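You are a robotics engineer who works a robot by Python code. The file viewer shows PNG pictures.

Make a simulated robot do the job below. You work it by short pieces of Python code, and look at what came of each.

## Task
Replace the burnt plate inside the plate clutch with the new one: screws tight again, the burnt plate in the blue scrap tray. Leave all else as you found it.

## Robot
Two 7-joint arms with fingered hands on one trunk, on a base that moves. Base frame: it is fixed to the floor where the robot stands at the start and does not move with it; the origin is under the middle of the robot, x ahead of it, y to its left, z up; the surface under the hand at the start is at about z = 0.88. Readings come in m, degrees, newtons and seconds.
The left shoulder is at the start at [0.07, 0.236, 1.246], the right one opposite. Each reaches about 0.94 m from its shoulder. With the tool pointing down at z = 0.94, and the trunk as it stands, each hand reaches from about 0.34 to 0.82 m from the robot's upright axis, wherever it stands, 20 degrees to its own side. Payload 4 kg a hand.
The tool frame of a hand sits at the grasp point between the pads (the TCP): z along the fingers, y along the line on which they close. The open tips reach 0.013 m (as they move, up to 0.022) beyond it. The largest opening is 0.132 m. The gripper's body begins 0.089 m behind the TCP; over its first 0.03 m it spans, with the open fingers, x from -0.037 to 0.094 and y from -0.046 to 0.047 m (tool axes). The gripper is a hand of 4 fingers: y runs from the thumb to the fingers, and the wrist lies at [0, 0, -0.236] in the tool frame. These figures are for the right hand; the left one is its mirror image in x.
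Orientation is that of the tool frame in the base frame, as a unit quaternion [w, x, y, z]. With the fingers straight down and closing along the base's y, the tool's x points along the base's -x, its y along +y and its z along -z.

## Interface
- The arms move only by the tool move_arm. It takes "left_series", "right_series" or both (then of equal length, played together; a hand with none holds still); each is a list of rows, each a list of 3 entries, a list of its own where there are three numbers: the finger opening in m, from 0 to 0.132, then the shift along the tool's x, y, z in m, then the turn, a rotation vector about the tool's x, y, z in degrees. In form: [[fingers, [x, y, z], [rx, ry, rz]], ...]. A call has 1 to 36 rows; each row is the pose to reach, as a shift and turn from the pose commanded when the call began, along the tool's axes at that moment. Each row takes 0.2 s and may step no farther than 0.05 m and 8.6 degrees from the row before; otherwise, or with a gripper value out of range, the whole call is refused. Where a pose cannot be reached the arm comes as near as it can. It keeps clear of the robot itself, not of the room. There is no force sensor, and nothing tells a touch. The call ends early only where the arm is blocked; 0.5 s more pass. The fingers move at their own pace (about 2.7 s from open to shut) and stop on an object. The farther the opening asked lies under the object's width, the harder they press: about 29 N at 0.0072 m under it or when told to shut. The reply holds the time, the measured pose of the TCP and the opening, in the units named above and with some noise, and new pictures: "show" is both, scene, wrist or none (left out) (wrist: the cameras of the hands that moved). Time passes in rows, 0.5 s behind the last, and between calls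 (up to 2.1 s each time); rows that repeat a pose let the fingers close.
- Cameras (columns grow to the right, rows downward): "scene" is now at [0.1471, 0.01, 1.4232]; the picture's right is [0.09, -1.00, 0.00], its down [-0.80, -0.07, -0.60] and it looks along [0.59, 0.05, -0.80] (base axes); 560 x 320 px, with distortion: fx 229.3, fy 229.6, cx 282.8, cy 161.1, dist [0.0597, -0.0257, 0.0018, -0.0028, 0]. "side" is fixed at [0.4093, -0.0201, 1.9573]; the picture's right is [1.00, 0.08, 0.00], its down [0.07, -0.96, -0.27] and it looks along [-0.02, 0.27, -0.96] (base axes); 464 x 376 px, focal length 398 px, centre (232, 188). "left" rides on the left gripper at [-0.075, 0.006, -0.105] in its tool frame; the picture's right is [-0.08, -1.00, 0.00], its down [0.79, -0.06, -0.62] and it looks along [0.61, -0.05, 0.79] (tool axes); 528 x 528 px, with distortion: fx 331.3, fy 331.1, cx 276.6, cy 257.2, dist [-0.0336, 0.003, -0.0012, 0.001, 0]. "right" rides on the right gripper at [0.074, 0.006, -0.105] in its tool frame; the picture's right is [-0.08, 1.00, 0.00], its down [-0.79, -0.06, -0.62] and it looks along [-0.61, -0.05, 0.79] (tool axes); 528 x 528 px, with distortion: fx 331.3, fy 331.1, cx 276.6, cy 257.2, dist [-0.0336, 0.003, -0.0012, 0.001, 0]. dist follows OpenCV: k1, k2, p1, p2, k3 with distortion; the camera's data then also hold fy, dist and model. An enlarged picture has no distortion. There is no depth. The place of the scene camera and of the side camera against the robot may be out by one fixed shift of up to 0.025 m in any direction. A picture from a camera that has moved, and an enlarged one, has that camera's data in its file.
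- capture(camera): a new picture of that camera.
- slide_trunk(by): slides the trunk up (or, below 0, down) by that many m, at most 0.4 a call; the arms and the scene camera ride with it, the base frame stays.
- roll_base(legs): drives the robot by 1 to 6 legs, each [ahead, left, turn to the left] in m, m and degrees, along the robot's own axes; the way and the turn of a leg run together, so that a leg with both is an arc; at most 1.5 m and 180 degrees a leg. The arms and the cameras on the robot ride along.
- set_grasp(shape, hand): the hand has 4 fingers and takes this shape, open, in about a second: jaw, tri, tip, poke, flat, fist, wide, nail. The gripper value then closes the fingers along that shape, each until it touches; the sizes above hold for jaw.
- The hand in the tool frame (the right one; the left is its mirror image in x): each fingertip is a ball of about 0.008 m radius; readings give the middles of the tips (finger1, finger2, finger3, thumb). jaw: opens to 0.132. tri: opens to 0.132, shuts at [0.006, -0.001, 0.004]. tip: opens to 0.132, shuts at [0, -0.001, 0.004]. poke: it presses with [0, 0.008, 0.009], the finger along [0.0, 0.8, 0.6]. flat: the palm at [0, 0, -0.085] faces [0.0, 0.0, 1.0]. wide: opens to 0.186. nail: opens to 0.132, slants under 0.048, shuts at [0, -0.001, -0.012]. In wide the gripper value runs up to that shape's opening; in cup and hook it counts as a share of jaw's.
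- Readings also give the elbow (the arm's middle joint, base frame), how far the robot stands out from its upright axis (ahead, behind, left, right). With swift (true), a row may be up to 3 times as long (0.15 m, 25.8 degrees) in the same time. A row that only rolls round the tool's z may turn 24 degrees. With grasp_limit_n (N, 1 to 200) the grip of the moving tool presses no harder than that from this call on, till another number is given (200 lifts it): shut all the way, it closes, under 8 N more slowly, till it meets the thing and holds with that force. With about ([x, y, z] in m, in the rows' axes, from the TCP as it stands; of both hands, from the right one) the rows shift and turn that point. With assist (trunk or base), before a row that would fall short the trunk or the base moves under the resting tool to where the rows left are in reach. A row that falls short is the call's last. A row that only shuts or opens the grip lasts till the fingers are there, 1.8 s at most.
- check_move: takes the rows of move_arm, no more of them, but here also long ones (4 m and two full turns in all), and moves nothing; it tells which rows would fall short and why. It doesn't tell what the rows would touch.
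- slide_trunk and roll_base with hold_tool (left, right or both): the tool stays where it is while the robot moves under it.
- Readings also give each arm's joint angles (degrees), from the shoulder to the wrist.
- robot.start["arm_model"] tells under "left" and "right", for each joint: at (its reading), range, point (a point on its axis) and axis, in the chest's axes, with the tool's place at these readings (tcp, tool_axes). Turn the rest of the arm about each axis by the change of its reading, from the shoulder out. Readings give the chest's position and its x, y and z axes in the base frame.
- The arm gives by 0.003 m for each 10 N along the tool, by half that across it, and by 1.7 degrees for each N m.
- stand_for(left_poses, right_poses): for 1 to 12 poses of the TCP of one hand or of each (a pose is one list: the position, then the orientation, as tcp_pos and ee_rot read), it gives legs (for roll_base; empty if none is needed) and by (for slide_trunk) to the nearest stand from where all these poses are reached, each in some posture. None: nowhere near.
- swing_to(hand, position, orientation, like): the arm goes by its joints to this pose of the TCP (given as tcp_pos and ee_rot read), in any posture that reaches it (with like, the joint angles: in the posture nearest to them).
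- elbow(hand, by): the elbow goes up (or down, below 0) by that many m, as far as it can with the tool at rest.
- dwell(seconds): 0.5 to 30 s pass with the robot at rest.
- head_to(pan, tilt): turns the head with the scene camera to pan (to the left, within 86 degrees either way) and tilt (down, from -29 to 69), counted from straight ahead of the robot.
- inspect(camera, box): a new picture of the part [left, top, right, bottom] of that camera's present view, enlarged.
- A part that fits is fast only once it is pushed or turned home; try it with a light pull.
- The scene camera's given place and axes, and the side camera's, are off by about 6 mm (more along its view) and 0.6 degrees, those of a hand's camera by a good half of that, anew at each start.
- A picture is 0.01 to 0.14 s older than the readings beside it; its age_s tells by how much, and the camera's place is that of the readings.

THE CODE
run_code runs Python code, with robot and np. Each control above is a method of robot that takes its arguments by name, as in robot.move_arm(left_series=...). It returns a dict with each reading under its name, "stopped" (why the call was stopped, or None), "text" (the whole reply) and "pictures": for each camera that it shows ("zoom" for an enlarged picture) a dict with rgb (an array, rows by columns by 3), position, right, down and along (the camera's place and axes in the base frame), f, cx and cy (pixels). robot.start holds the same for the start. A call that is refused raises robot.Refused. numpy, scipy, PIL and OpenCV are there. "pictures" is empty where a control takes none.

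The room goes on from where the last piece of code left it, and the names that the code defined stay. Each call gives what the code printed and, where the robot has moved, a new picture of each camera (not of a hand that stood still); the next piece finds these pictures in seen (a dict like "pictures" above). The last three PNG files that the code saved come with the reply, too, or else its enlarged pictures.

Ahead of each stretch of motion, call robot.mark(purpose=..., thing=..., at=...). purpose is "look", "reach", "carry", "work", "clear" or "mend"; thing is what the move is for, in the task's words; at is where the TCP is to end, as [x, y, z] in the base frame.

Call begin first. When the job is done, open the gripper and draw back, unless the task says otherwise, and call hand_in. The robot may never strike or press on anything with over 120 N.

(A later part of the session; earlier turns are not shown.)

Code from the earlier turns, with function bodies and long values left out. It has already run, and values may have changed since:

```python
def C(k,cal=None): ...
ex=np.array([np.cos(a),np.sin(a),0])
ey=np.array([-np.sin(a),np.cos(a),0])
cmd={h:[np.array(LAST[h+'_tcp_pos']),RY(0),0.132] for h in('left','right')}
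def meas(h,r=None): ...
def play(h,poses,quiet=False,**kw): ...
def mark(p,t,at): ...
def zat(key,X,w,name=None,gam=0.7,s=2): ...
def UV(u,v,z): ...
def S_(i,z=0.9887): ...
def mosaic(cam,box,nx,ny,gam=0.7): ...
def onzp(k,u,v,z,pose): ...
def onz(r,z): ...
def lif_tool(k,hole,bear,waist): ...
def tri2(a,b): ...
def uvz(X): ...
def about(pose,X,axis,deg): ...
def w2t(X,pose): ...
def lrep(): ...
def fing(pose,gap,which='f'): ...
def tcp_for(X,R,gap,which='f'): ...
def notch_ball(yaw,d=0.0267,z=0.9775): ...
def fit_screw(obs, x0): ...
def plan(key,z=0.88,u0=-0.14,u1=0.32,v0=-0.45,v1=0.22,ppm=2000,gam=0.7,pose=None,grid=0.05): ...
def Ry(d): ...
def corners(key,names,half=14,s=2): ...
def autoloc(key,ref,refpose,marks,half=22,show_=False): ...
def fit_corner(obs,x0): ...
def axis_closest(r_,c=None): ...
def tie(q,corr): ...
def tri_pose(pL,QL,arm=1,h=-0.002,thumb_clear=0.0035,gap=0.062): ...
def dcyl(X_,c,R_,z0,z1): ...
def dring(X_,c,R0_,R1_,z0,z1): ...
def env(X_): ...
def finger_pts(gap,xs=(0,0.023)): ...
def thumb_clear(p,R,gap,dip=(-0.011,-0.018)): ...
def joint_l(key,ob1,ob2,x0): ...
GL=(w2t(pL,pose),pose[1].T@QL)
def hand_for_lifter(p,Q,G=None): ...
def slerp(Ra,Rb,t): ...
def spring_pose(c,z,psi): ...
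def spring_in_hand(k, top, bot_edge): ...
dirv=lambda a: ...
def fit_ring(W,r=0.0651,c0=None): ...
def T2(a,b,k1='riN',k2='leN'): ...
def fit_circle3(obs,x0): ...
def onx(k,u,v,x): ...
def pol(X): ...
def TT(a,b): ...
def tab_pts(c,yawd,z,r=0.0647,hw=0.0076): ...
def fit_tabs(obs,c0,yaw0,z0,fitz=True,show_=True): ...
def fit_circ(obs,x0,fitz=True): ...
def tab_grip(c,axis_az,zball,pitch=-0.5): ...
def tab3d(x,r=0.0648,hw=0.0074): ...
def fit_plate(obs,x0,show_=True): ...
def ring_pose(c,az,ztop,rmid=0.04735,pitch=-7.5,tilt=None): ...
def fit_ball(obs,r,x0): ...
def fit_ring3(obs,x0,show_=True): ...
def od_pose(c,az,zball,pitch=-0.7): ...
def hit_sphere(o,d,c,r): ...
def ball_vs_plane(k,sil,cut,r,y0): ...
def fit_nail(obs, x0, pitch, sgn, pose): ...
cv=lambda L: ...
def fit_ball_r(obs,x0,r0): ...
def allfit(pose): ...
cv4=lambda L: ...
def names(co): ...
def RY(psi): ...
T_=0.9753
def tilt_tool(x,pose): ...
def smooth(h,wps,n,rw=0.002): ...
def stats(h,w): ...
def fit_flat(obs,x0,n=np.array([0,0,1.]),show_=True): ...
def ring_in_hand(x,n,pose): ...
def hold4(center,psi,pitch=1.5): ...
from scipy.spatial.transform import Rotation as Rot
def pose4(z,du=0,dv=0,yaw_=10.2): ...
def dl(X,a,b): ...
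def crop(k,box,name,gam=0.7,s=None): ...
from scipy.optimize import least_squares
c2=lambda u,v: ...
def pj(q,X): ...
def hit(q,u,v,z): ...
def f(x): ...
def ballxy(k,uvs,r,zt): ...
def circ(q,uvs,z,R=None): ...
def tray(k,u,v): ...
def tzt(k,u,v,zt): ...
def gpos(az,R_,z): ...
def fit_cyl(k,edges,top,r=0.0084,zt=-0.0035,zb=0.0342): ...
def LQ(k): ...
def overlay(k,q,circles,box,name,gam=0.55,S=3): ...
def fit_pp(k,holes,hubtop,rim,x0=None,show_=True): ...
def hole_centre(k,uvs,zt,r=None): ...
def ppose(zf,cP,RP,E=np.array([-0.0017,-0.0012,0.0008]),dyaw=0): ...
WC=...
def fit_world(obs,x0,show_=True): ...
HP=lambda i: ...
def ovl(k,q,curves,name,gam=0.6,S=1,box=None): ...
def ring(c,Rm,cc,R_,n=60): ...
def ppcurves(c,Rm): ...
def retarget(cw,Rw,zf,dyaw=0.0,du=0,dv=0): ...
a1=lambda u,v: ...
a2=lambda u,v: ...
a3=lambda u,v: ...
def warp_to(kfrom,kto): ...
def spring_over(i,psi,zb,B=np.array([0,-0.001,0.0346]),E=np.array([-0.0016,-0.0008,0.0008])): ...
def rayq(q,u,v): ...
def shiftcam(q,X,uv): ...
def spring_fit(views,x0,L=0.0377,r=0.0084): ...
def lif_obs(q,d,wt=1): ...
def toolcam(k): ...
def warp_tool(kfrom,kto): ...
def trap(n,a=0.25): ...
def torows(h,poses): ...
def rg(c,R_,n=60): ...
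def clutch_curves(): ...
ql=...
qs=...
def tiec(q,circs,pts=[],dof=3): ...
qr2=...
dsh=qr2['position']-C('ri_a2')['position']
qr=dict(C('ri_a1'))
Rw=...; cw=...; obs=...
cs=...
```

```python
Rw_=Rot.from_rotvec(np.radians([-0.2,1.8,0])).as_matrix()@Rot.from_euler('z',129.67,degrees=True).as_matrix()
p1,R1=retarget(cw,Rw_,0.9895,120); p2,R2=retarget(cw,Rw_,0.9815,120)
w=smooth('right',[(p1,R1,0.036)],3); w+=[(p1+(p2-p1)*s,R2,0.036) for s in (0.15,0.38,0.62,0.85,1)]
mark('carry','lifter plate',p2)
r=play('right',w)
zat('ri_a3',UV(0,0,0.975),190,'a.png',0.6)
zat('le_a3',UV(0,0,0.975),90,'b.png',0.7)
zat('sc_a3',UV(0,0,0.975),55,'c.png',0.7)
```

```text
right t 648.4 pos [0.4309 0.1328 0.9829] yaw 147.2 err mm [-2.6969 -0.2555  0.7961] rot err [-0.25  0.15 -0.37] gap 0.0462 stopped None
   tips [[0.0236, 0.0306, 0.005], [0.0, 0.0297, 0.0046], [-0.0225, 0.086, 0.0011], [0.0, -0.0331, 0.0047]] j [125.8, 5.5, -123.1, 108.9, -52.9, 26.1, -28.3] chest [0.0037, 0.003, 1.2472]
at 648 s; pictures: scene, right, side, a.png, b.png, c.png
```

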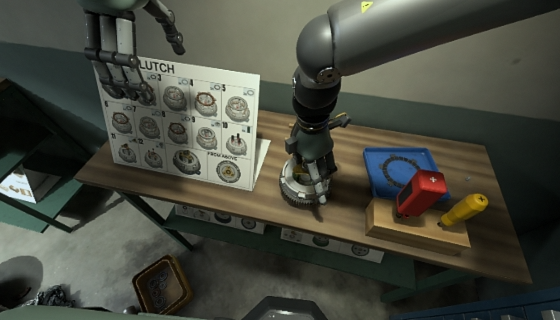

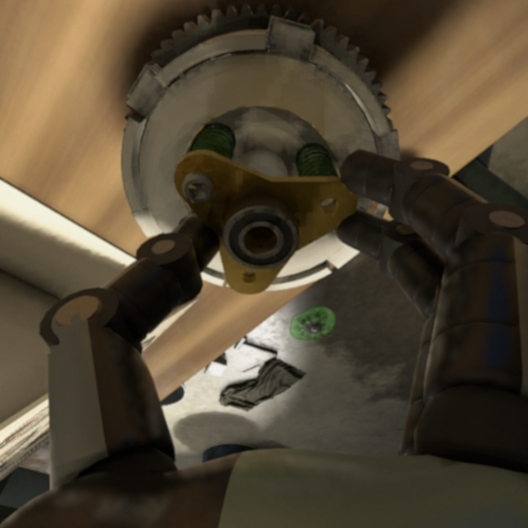

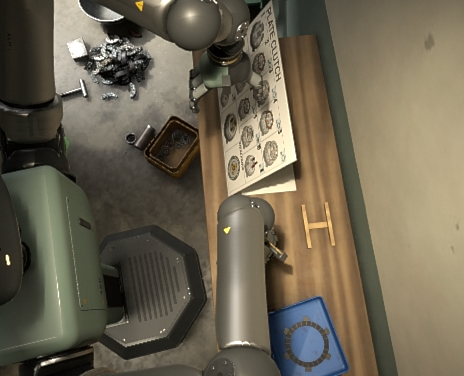

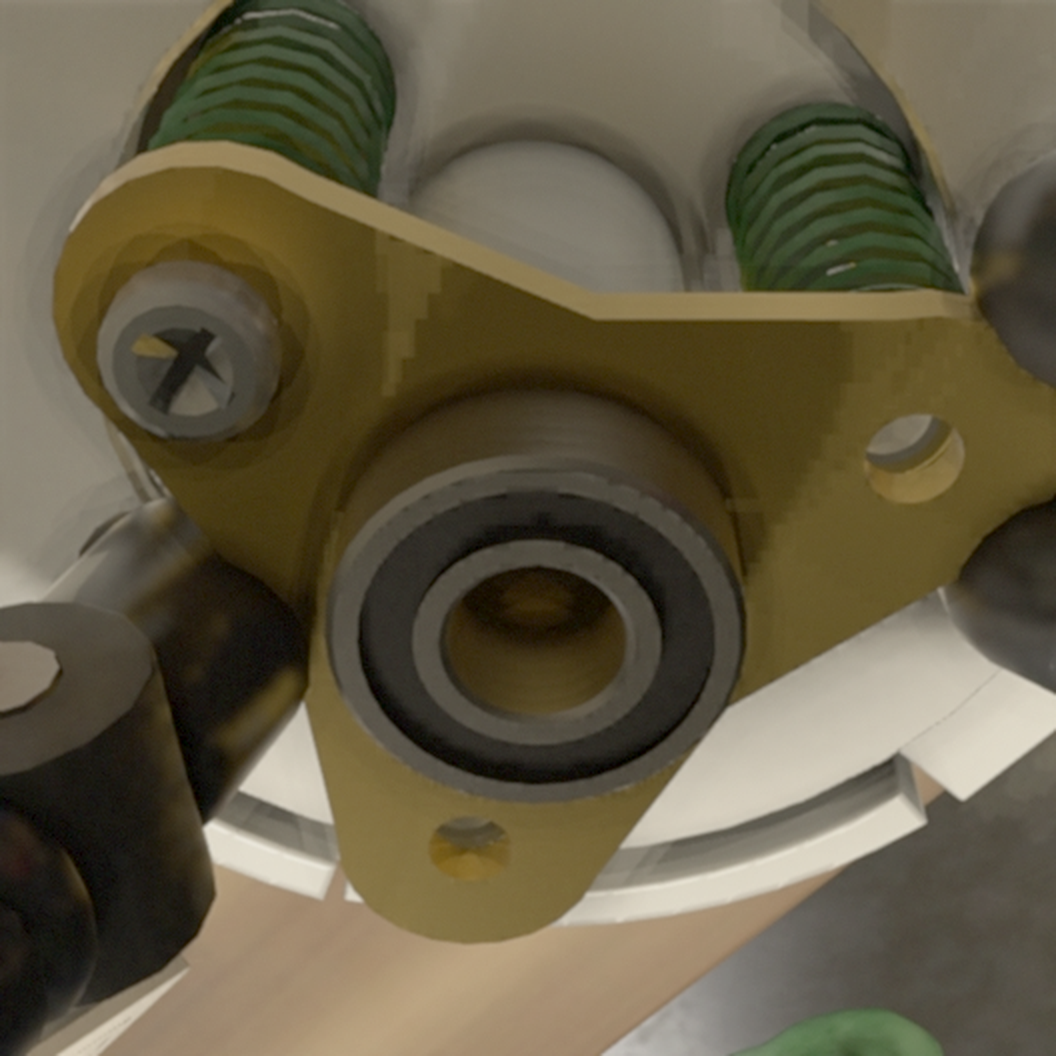

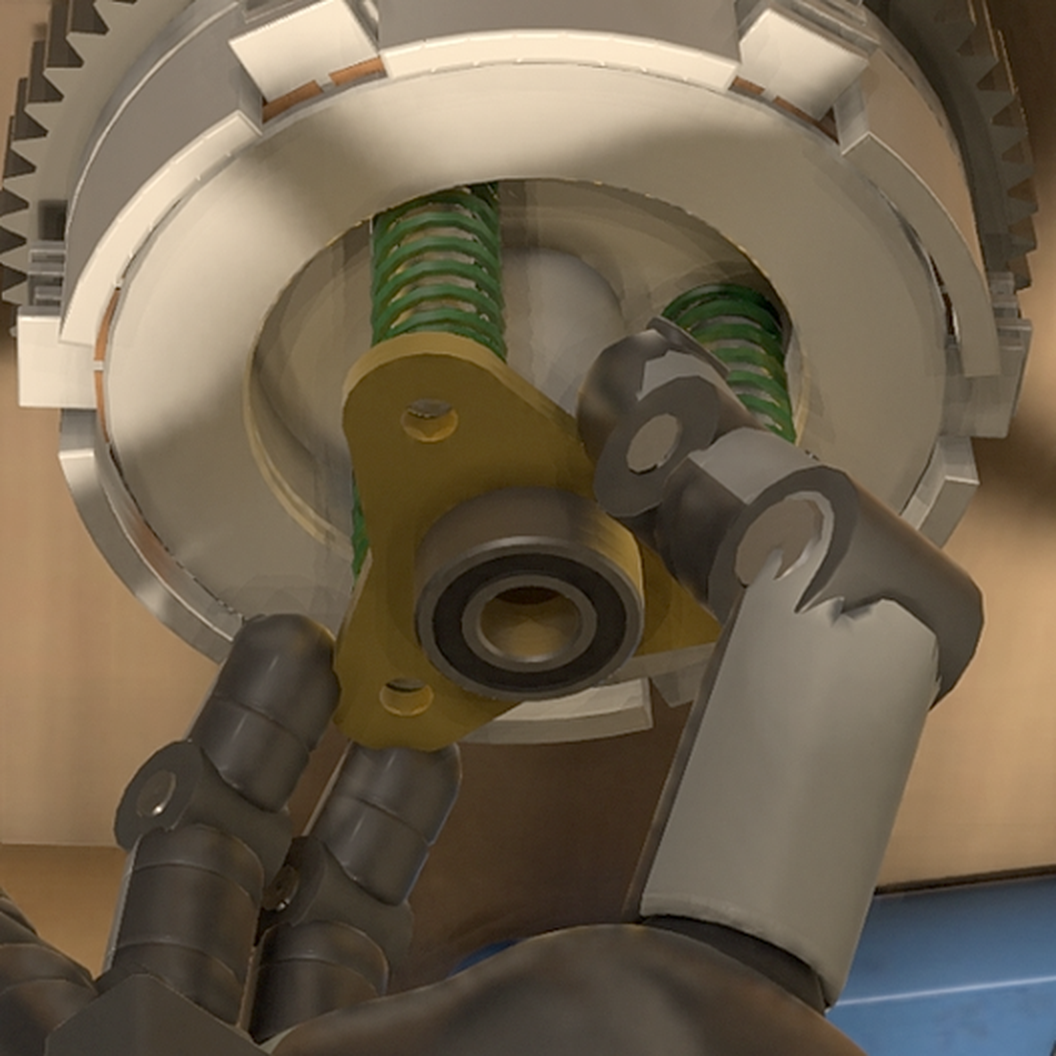

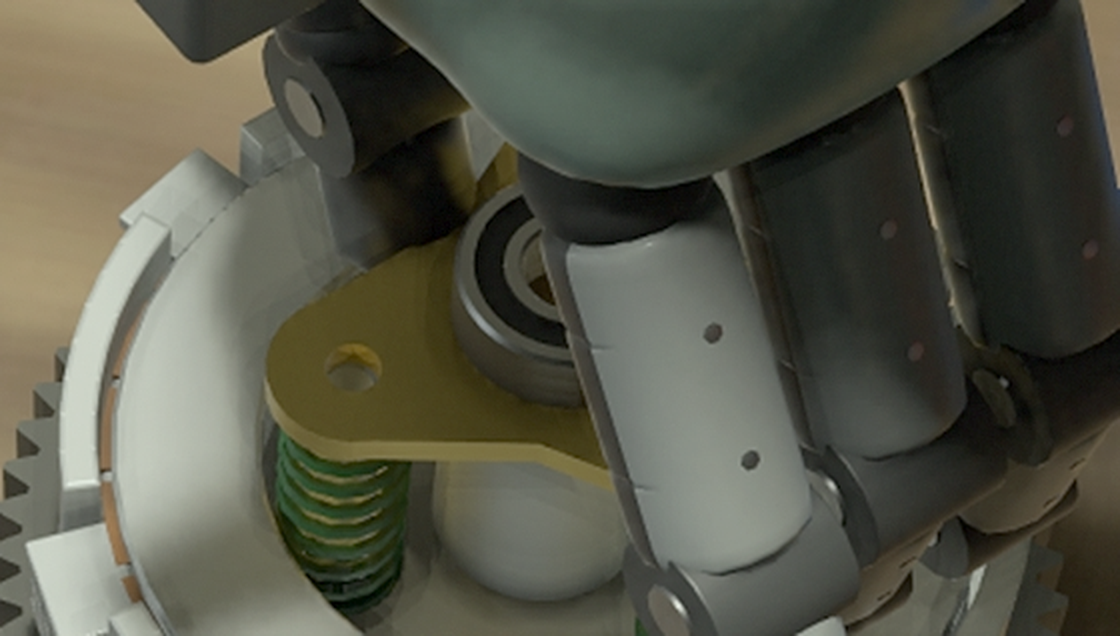

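```python
ql=tie(C('le_a3'),[(WC['a'],380,48),(WC['b'],385,77),(WC['c'],731,89),(WC['d'],740,63),(WC['g'],257,136),(WC['h'],245,108)])
qs=tie(C('sc_a3'),[(WC['a'],60,484),(WC['b'],99,484),(WC['c'],170,228),(WC['d'],143,214),(WC['f'],242,130)])
qr=dict(C('ri_a3')); qr['position']=qr['position']+dsh
obs=lif_obs(qr,dict(h1=(914,458),h0=(470,849),b=(535,636),n12=(597,319)),0.5)+lif_obs(ql,dict(h0=(429,420),h1=(406,697),b=(530,622)))+lif_obs(qs,dict(h0=(354,367)))
x,(cw,Rw)=fit_world(obs,[*UV(0,0,0.9815),0,0,120])
for i in range(3): print(i,uvz(cw+Rw@HP(i)).round(2),uvz(S_((i+1)%3,T_)).round(2))
for z in (0.987,0.9887,0.990): print(z,uvz(hit(qr,181,371,z)).round(2))
cs=clutch_curves()+[(rg(S_(i,T_),0.0032,24),'lime') for i in range(3)]+[(ring(cw,Rw,HP(i),0.0033,20),'cyan') for i in range(3)]+[(rg(S_(0,0.9887),0.0047,24),'magenta')]
ovl('ri_a3',qr,cs,'a.png')
zat('ri_a4',S_(2,0.979),40,'b.png',0.5); zat('le_a4',S_(1,0.979),30,'c.png',0.6)
```

```text
tie mm [-0.51  0.31] [ 0.7 -0.5  0.6  1.  -1.2 -0.4 -0.4  0.   0.2  0.5  0.1 -0.7]
tie mm [ 0.59 -2.18] [ 1.1  1.6 -1.3  3.3  0.1 -4.1 -0.5 -0.4  0.6 -0.6]
centre [  0.4  -1.7 979.7] tilt [-0.54  2.34] yaw 120.73 res [ 3.4  0.8  5.5  2.   2.   2.3  1.   1.   7.5 -0.4 11.1 -2.1 12.1 -4.2  9.3  0.2]
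0 [-13.4  21.4 980.2] [-13.5  23.3 975.3]
1 [-12.8 -25.2 980.3] [-13.4 -23.3 975.3]
2 [ 27.3  -1.4 978.6] [ 26.9   0.  975.3]
0.987 [ 28.8  -0.6 987. ]
0.9887 [ 29.1  -1.5 988.7]
0.99 [ 29.3  -2.2 990. ]
at 648 s; pictures: a.png, b.png, c.png
```

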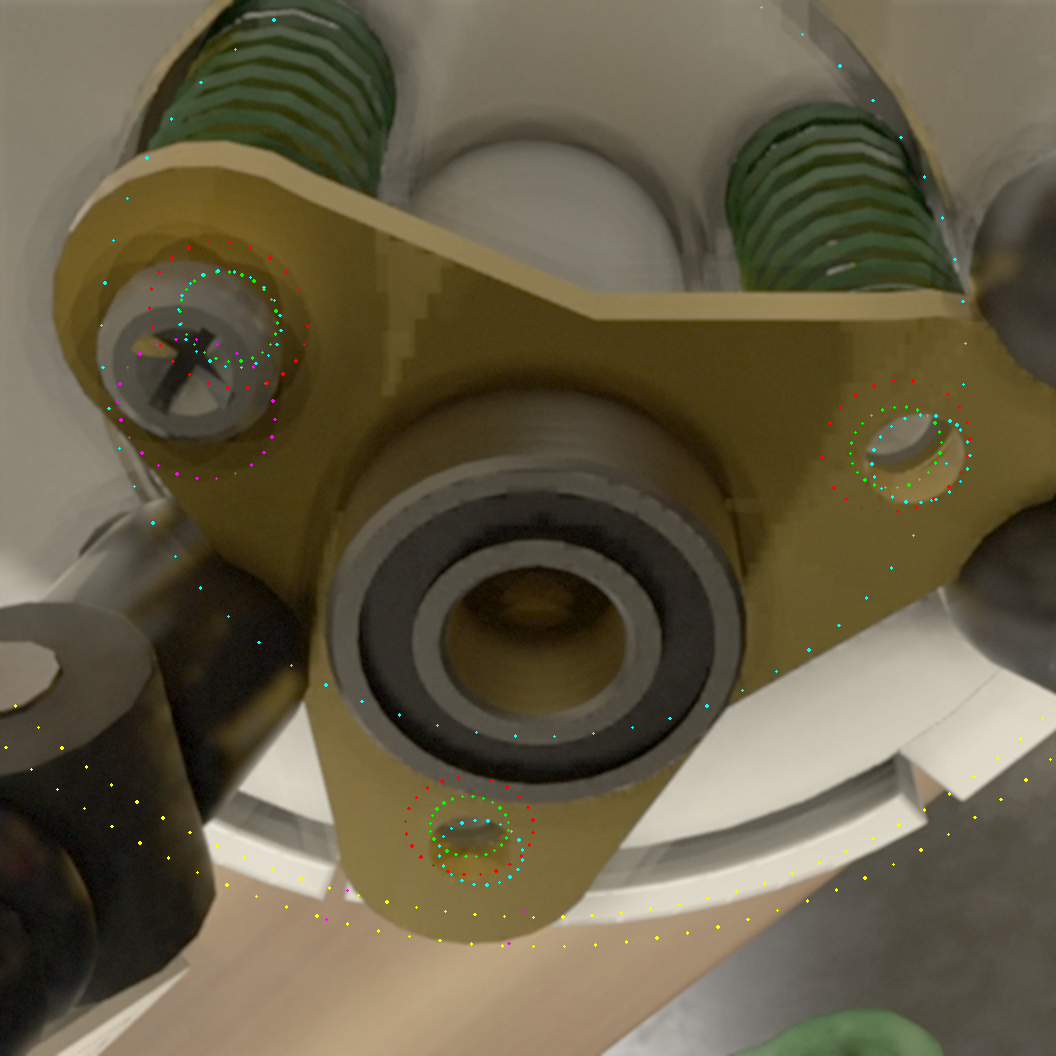

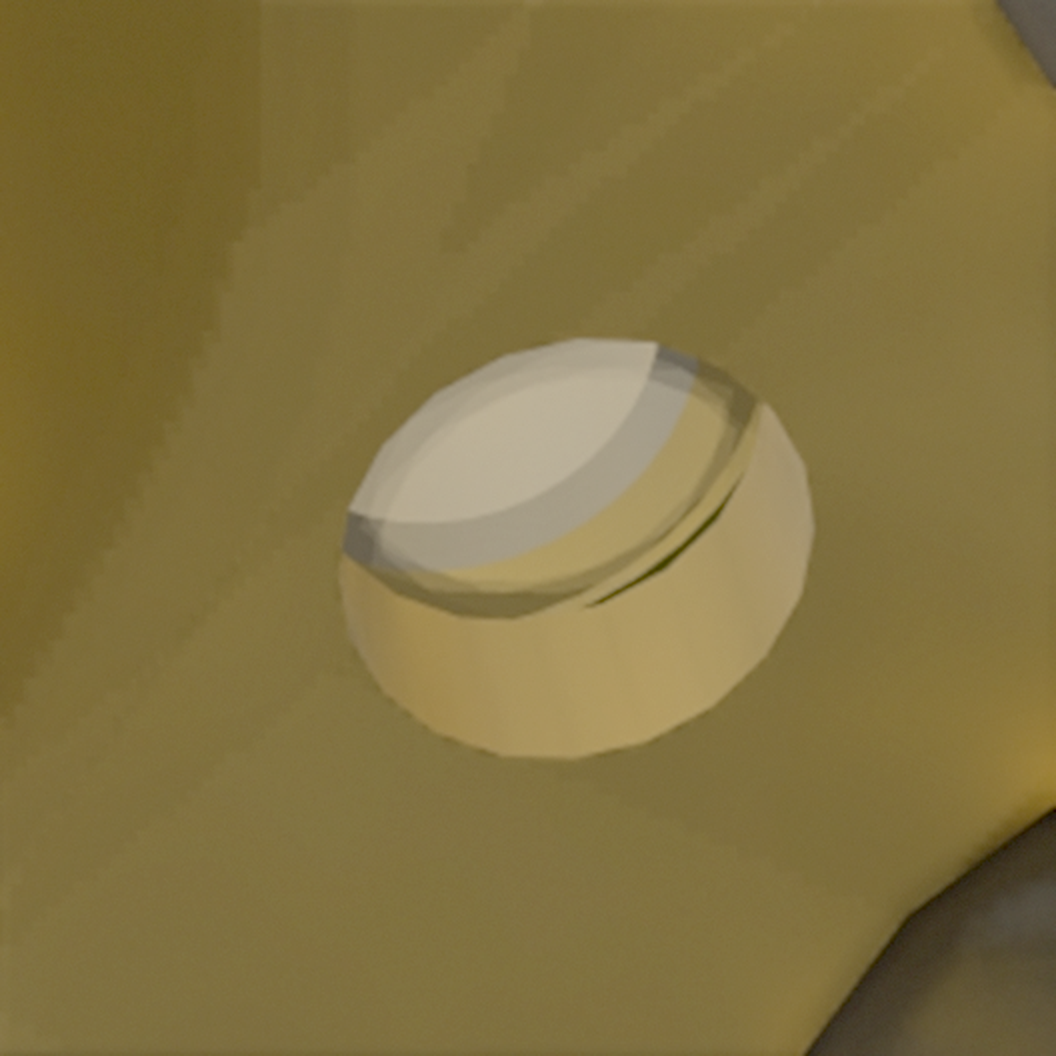

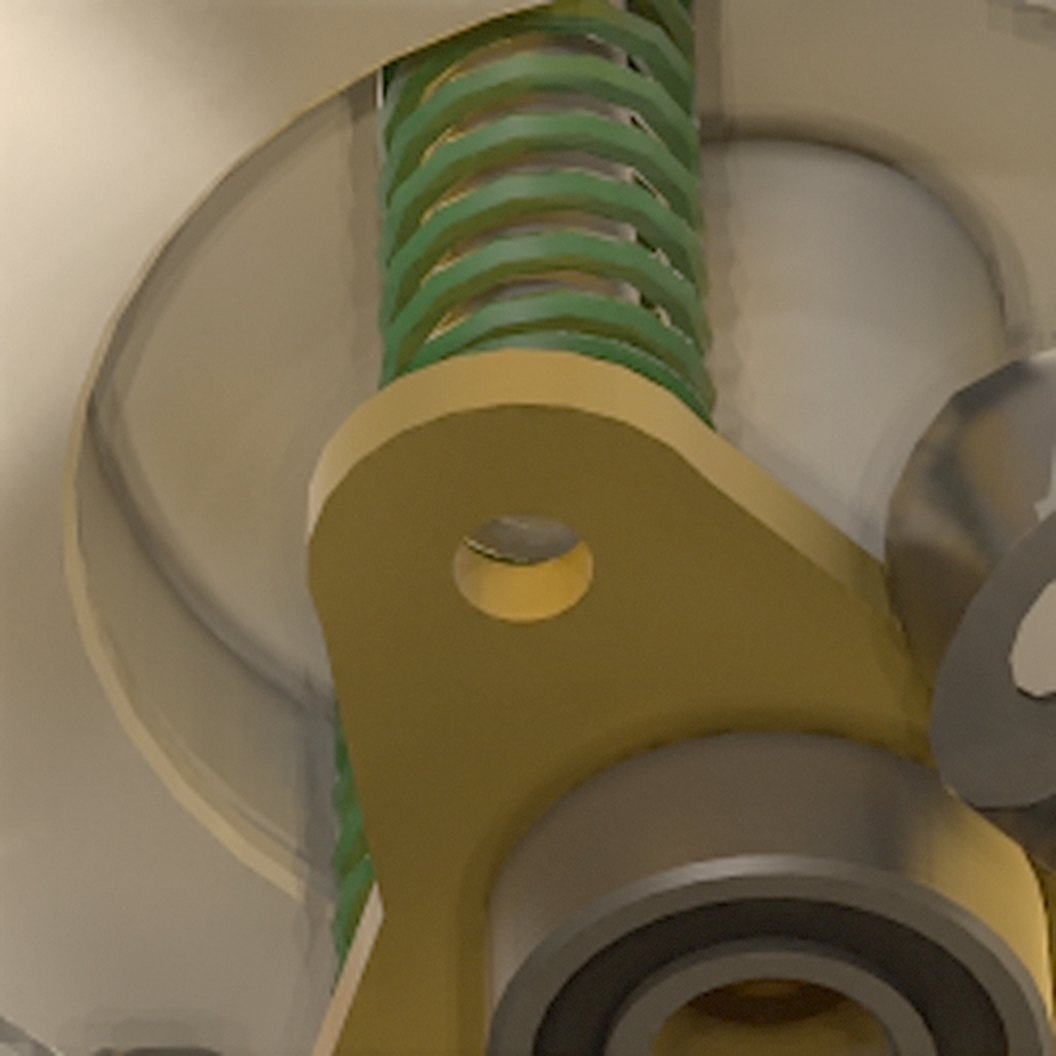

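```python
zat('ri_a5',UV(0,0,0.965),310,None,0.6)
ovl('ri_a5',C('ri_a5'),[],'a.png',gam=0.55)
ovl('ri_a5',C('ri_a5'),clutch_curves(),'b.png',gam=0.55)
```

```text
at 648 s; pictures: a.png, b.png
```

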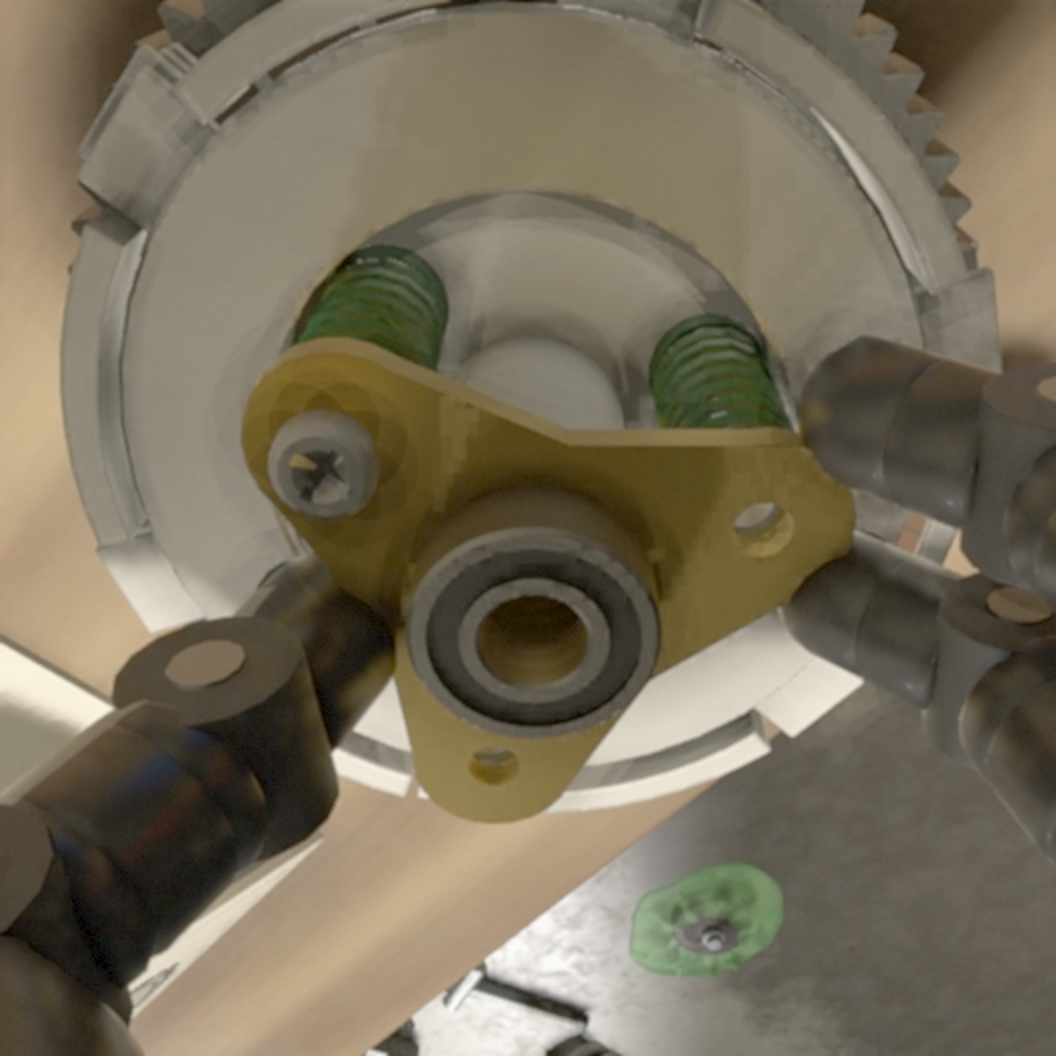

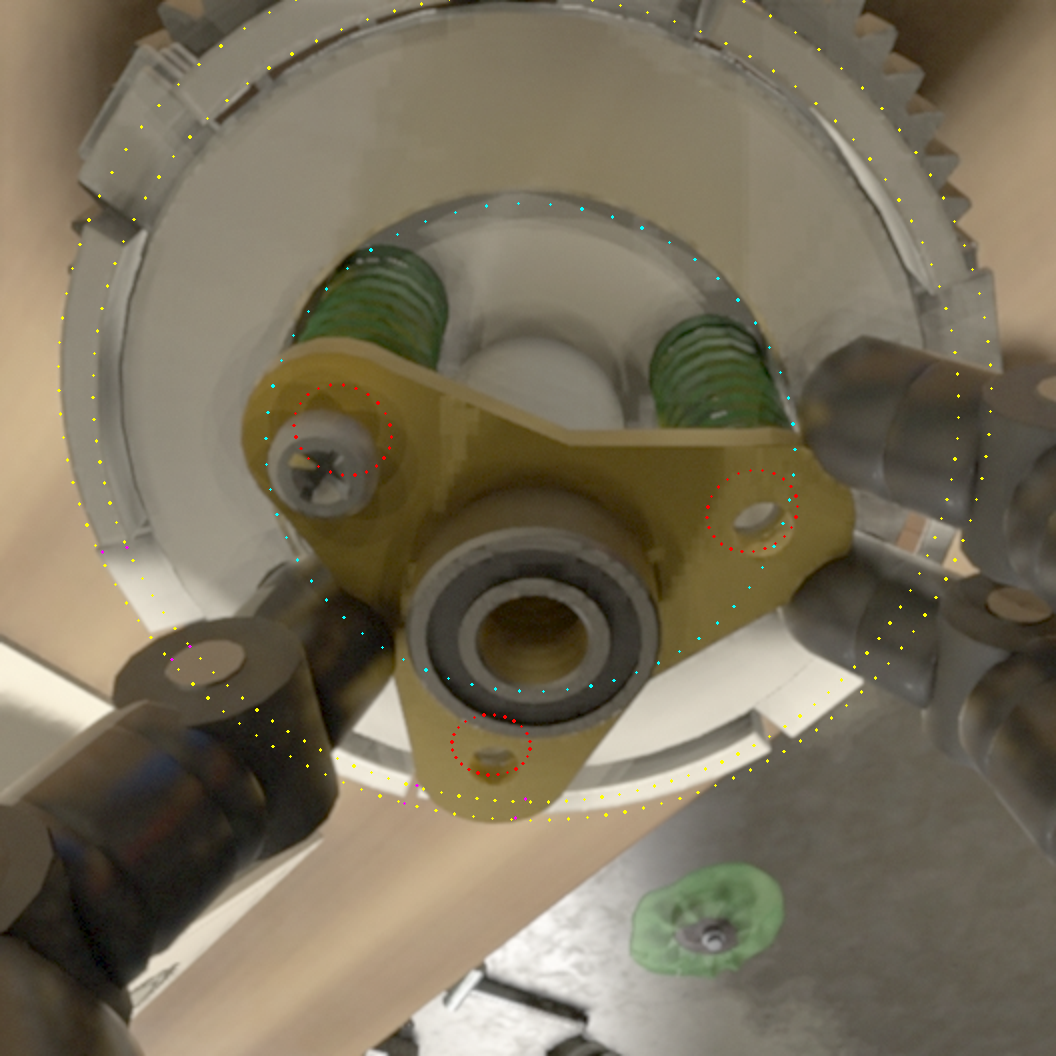

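```python
qr=tiec(C('ri_a5'),[(UV(0,0,0.9536),0.0606,[(61,380),(70,470),(93,540),(570,810),(680,790),(770,750),(340,776),(405,797)]),(UV(0,0,0.9536),0.0565,[(400,14),(300,59),(695,38),(590,790),(750,733),(340,751),(405,776)]),(UV(0,0,0.951),0.0356,[(525,192),(450,203),(620,206),(700,253),(340,262),(765,330)])])
obs=lif_obs(qr,dict(h1=(764,529),h0=(494,766),b=(534,639),n12=(572,445)),1)+lif_obs(ql,dict(h0=(429,420),h1=(406,697),b=(530,622)))+lif_obs(qs,dict(h0=(354,367)))
x,(cw,Rw)=fit_world(obs,[*UV(0,0,0.9815),0,0,120])
for i in range(3): print(i,uvz(cw+Rw@HP(i)).round(2),uvz(S_((i+1)%3,T_)).round(2))
for z in (0.987,0.9887,0.990): print(z,uvz(hit(qr,317,477,z)).round(2))
q4=dict(C('ri_a4')); q4=shiftcam(q4,cw+Rw@HP(1),(577,549))
cs=[(rg(S_(2,T_),0.0052,60),'red'),(rg(S_(2,T_),0.0032,40),'lime'),(rg(S_(2,T_),0.0038,40),'yellow'),(ring(cw,Rw,HP(1),0.0033,40),'cyan'),(ring(cw,Rw,HP(1)-[0,0,0.004],0.0033,40),'blue')]
ovl('ri_a4',q4,cs,'a.png')
```

```text
tiec mm [ 0.45  1.25 -1.14] [-0.19  0.29  0.52 -0.15  0.2   0.14  0.53  0.31 -0.9  -1.25 -1.   -0.08 -0.82 -0.19 -0.03  0.57  0.39  0.9   0.65  0.39  0.64 -0.23]
centre [ -0.8  -0.9 981.4] tilt [-0.37  0.84] yaw 120.05 res [ 1.7  0.1  1.5 -0.4  0.4  0.8 -0.9 -0.3  0.3 -0.3 -0.1 -0.6  1.  -0.3 -0.2 -0.8]
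0 [-14.3  22.4 981.5] [-13.5  23.3 975.3]
1 [-14.3 -24.2 981.7] [-13.4 -23.3 975.3]
2 [ 26.1  -0.8 980.9] [ 26.9   0.  975.3]
0.987 [ 26.9   1.2 987. ]
0.9887 [ 27.2   0.3 988.7]
0.99 [ 27.4  -0.4 990. ]
at 648 s; pictures: a.png
```

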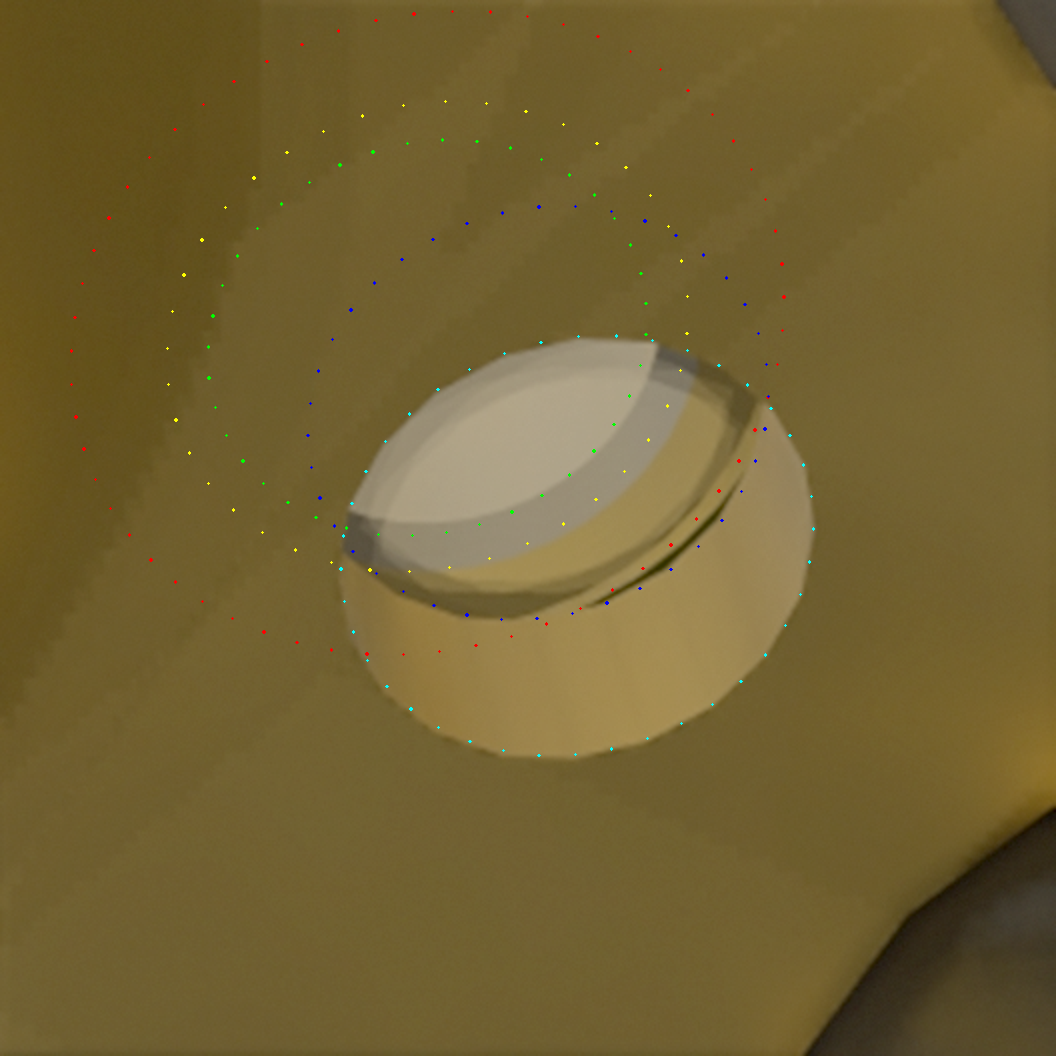

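```python
p0_,R0_,g=cmd['right']
d=UV(0,0,0.9797)-cw; print(d*1000)
w=[(p0_+d*np.array([a,a,b]),R0_,g) for a,b in ((0.5,0.1),(1,0.35),(1,0.75),(1,1))]
mark('carry','lifter plate',w[-1][0])
r=play('right',w)
zat('ri_a6',UV(0,0,0.965),310,'a.png',0.55)
zat('le_a6',UV(0,0,0.975),90,'b.png',0.7)
zat('ri_a7',S_(2,0.979),40,'c.png',0.5)
```

```text
[ 0.6835  0.9969 -1.6627]
right t 649.3 pos [0.4326 0.1346 0.9809] yaw 147.2 err mm [-1.6805  0.5476  0.4588] rot err [-0.25  0.15 -0.37] gap 0.0462 stopped None
   tips [[0.0236, 0.0306, 0.005], [0.0, 0.0297, 0.0046], [-0.0225, 0.086, 0.0011], [0.0, -0.0331, 0.0047]] j [125.7, 5.4, -123.2, 108.7, -52.8, 26.0, -28.5] chest [0.0037, 0.0031, 1.2472]
at 649 s; pictures: scene, side, a.png, b.png, c.png
```

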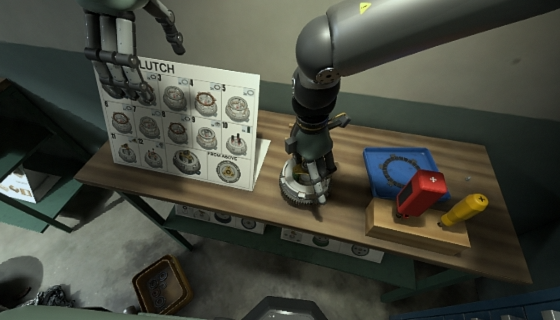

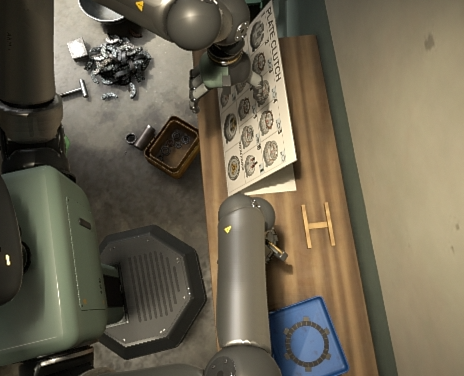

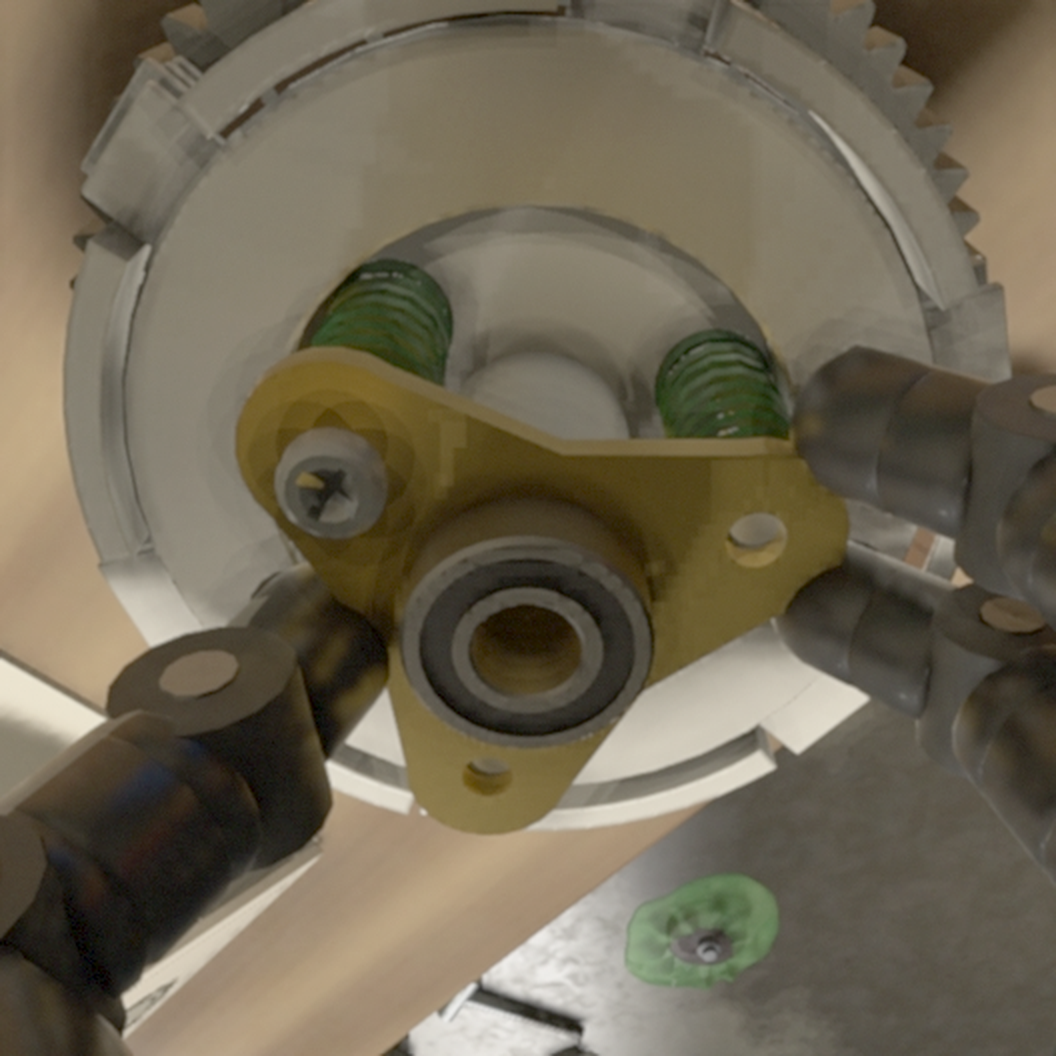

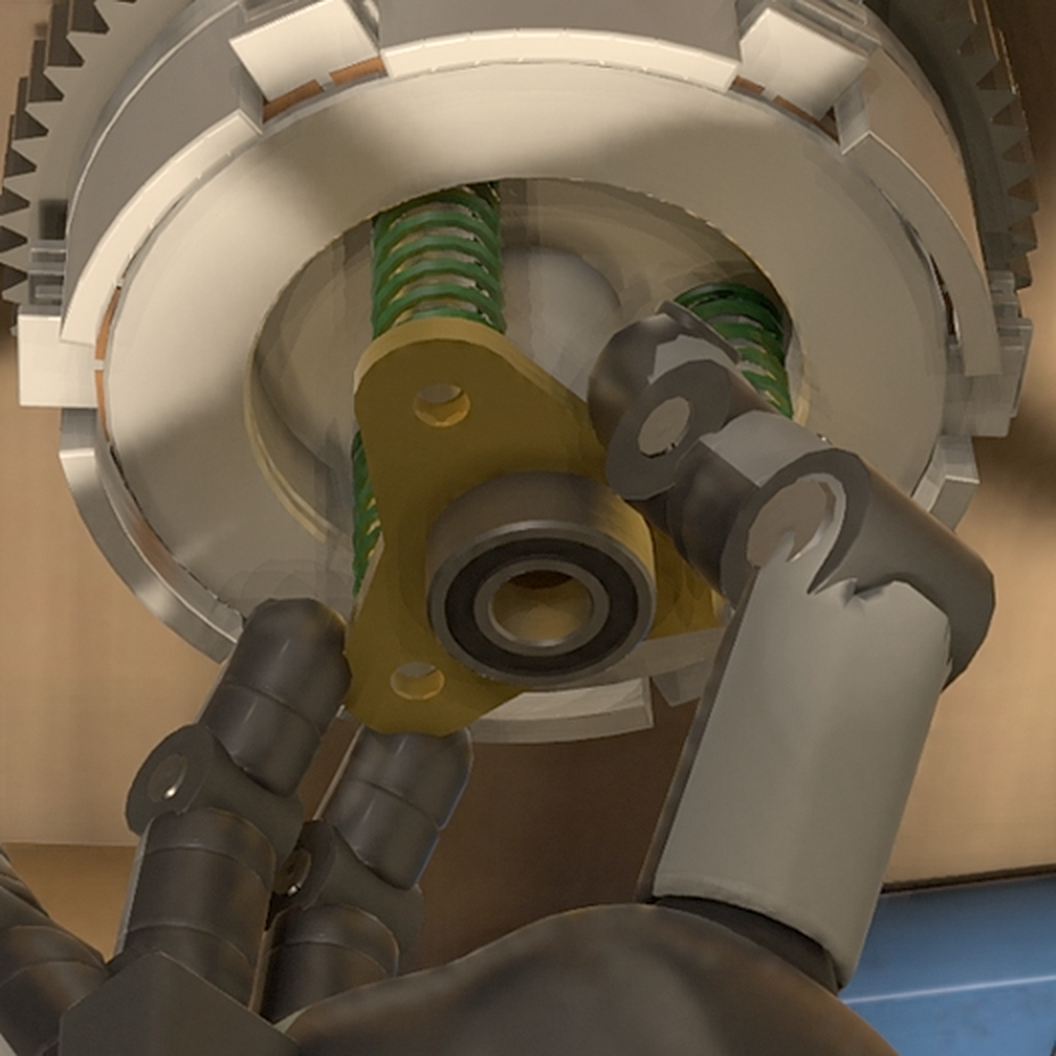

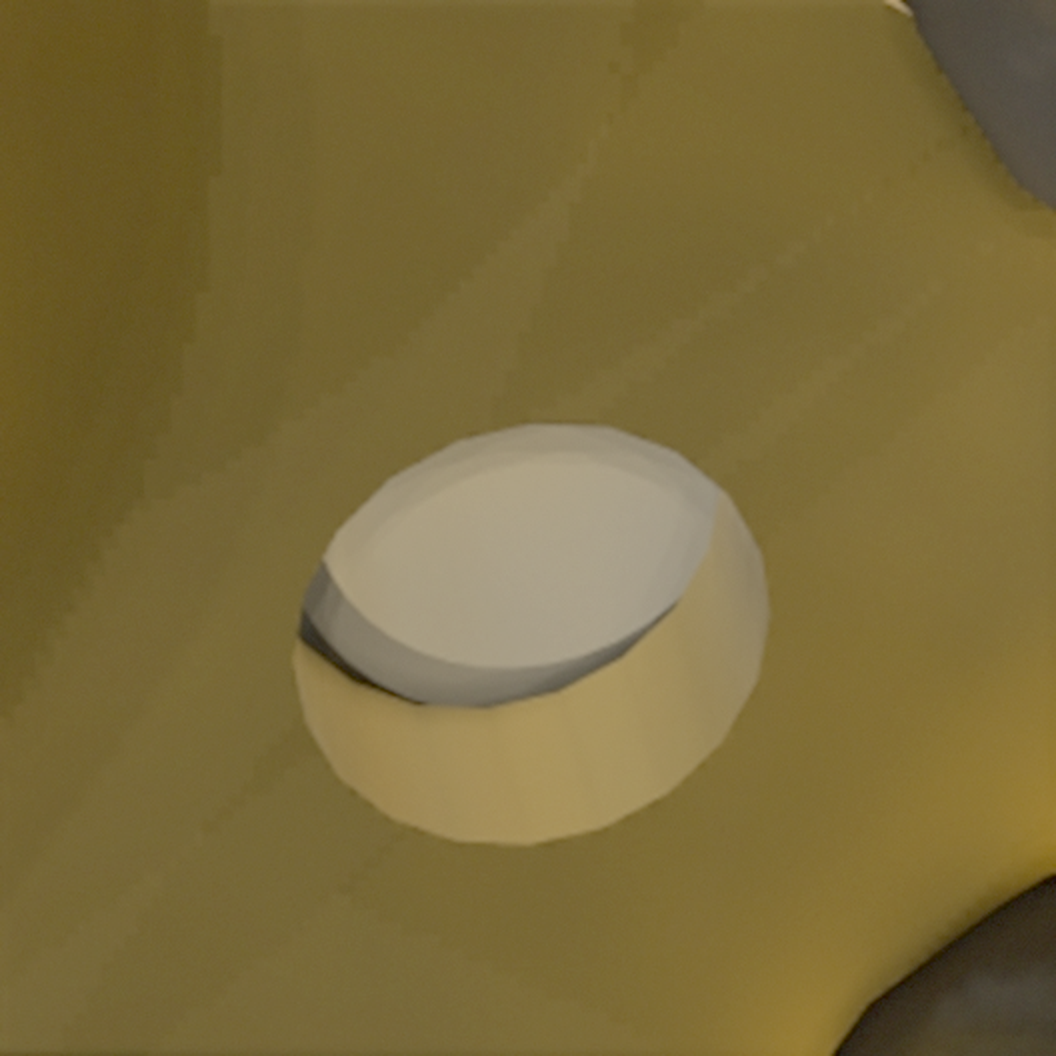

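```python
ql=tie(C('le_a6'),[(WC['a'],380,48),(WC['b'],385,77),(WC['c'],731,89),(WC['d'],740,63),(WC['g'],257,136),(WC['h'],245,108)])
qr=tiec(C('ri_a6'),[(UV(0,0,0.9536),0.0606,[(64,395),(74,485),(98,557),(570,829),(685,808),(775,769),(335,790),(407,815)]),(UV(0,0,0.9536),0.0565,[(400,28),(300,72),(703,52),(590,807),(755,751),(335,765),(407,793)]),(UV(0,0,0.951),0.0356,[(530,205),(455,216),(625,219),(705,266),(345,276),(770,345)])])
obs=lif_obs(qr,dict(h1=(756,540),h0=(487,776),b=(527,649),n12=(564,455)),1)+lif_obs(ql,dict(h0=(441,405),h1=(417,681),b=(541,606)))
x,(cw,Rw)=fit_world(obs,[*UV(0,0,0.9815),0,0,120])
for i in range(3): print(i,uvz(cw+Rw@HP(i)).round(2),uvz(S_((i+1)%3,T_)).round(2))
for z in (0.987,0.9887,0.990): print(z,uvz(hit(qr,324,495,z)).round(2))
q4=dict(C('ri_a7')); q4=shiftcam(q4,cw+Rw@HP(1),(531,634))
cs=[(rg(S_(2,T_),0.0052,60),'red'),(rg(S_(2,T_-0.0006),0.0032,40),'lime'),(rg(S_(2,T_),0.0038,40),'yellow'),(ring(cw,Rw,HP(1),0.0033,40),'cyan'),(ring(cw,Rw,HP(1)-[0,0,0.004],0.0033,40),'blue')]
ovl('ri_a7',q4,cs,'a.png')
zat('sc_a6',UV(0,0,0.975),55,'c.png',0.7)
```

```text
tie mm [-0.45  0.28] [ 0.7 -0.4  0.6  1.  -1.3 -0.4 -0.5  0.1  0.3  0.5  0.1 -0.7]
tiec mm [-0.51 -1.26  0.91] [-0.23  0.02  0.15  0.12  0.31  0.33  0.5   0.48 -0.79 -0.91 -1.18 -0.3  -0.8  -0.13 -0.06  0.75  0.63  0.94  0.54  0.53  0.24  0.18]
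centre [  0.6   0.3 979.7] tilt [-0.13  0.89] yaw 120.0 res [ 2.5 -0.4  0.7  0.5 -0.   1.1 -0.1 -0.1  0.5 -0.7  0.2 -0.8  1.7 -0. ]
0 [-12.9  23.6 979.9] [-13.5  23.3 975.3]
1 [-12.9 -23.  979.9] [-13.4 -23.3 975.3]
2 [ 27.5   0.3 979.3] [ 26.9   0.  975.3]
0.987 [ 27.    1.2 987. ]
0.9887 [ 27.3   0.3 988.7]
0.99 [ 27.5  -0.4 990. ]
at 649 s; pictures: a.png, c.png
```

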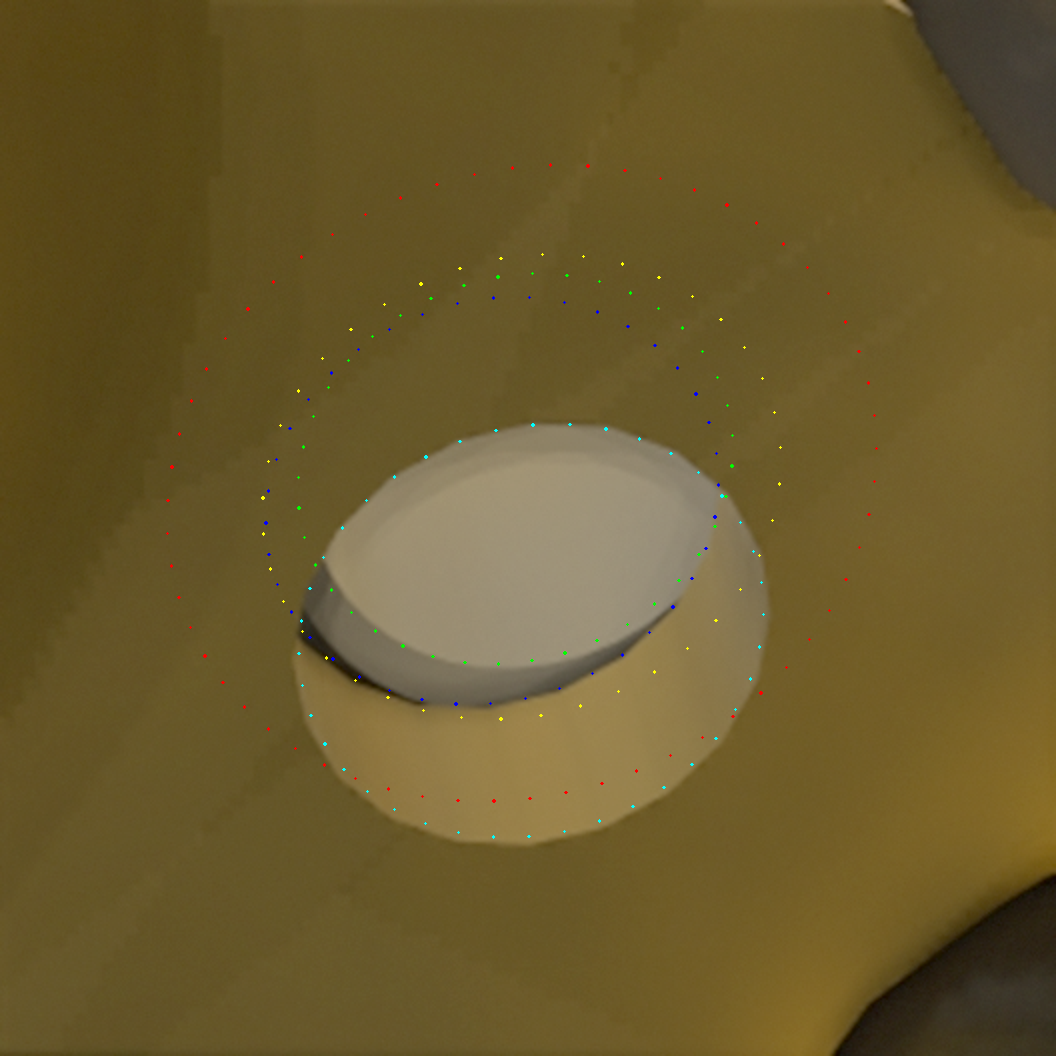

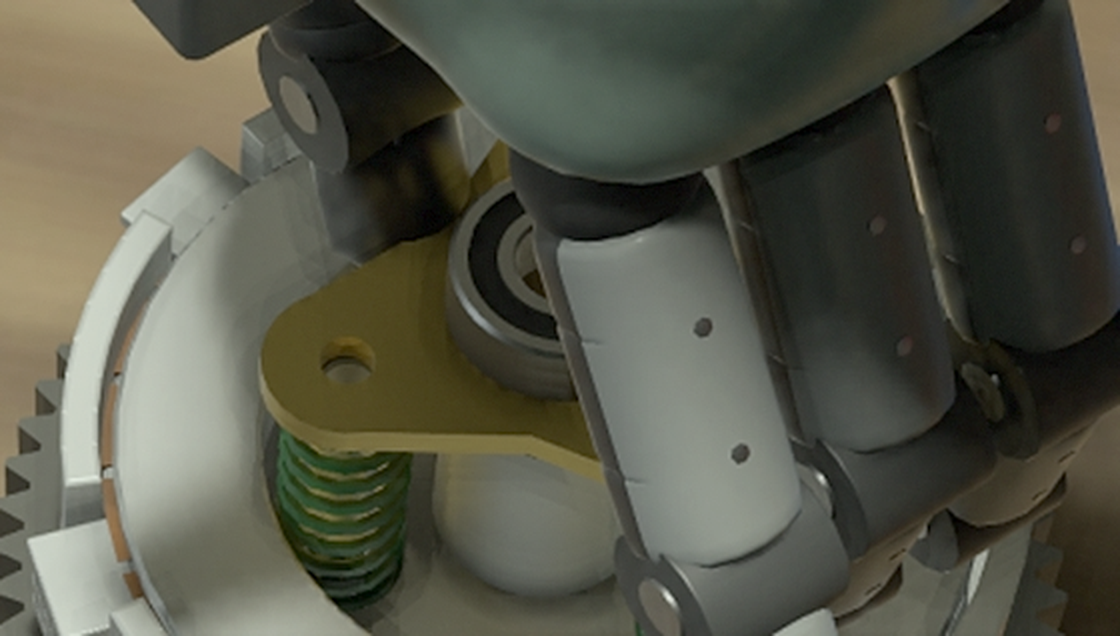

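```python
p0_,R0_,g=cmd['right']
pa=p0_-0.00035*ex-0.0002*ey+[0,0,-0.0003]
mark('clear','lifter plate',pa+[0,0,0.035])
w=[(pa,R0_,g),(pa,R0_,0.060)]+[(pa+[0,0,z],R0_,0.060) for z in (0.002,0.008,0.018,0.028,0.035)]
r=play('right',w)
zat('ri_a8',UV(0,0,0.965),260,'a.png',0.55)
zat('le_a8',UV(0,0,0.975),90,'b.png',0.7)
zat('sc_a8',UV(0,0,0.975),55,'c.png',0.7)
```

```text
right t 651.9 pos [0.4321 0.1345 1.0162] yaw 147.3 err mm [-1.8705  0.7054  1.0588] rot err [-0.14  0.12 -0.26] gap 0.0598 stopped None
   tips [[0.0227, 0.0378, 0.0047], [-0.0001, 0.038, 0.0056], [-0.0225, 0.1023, -0.0124], [-0.0002, -0.0402, 0.0042]] j [129.8, 6.3, -122.0, 108.7, -53.6, 30.4, -28.8] chest [0.0022, 0.002, 1.2464]
at 652 s; pictures: scene, right, side, a.png, b.png, c.png
```

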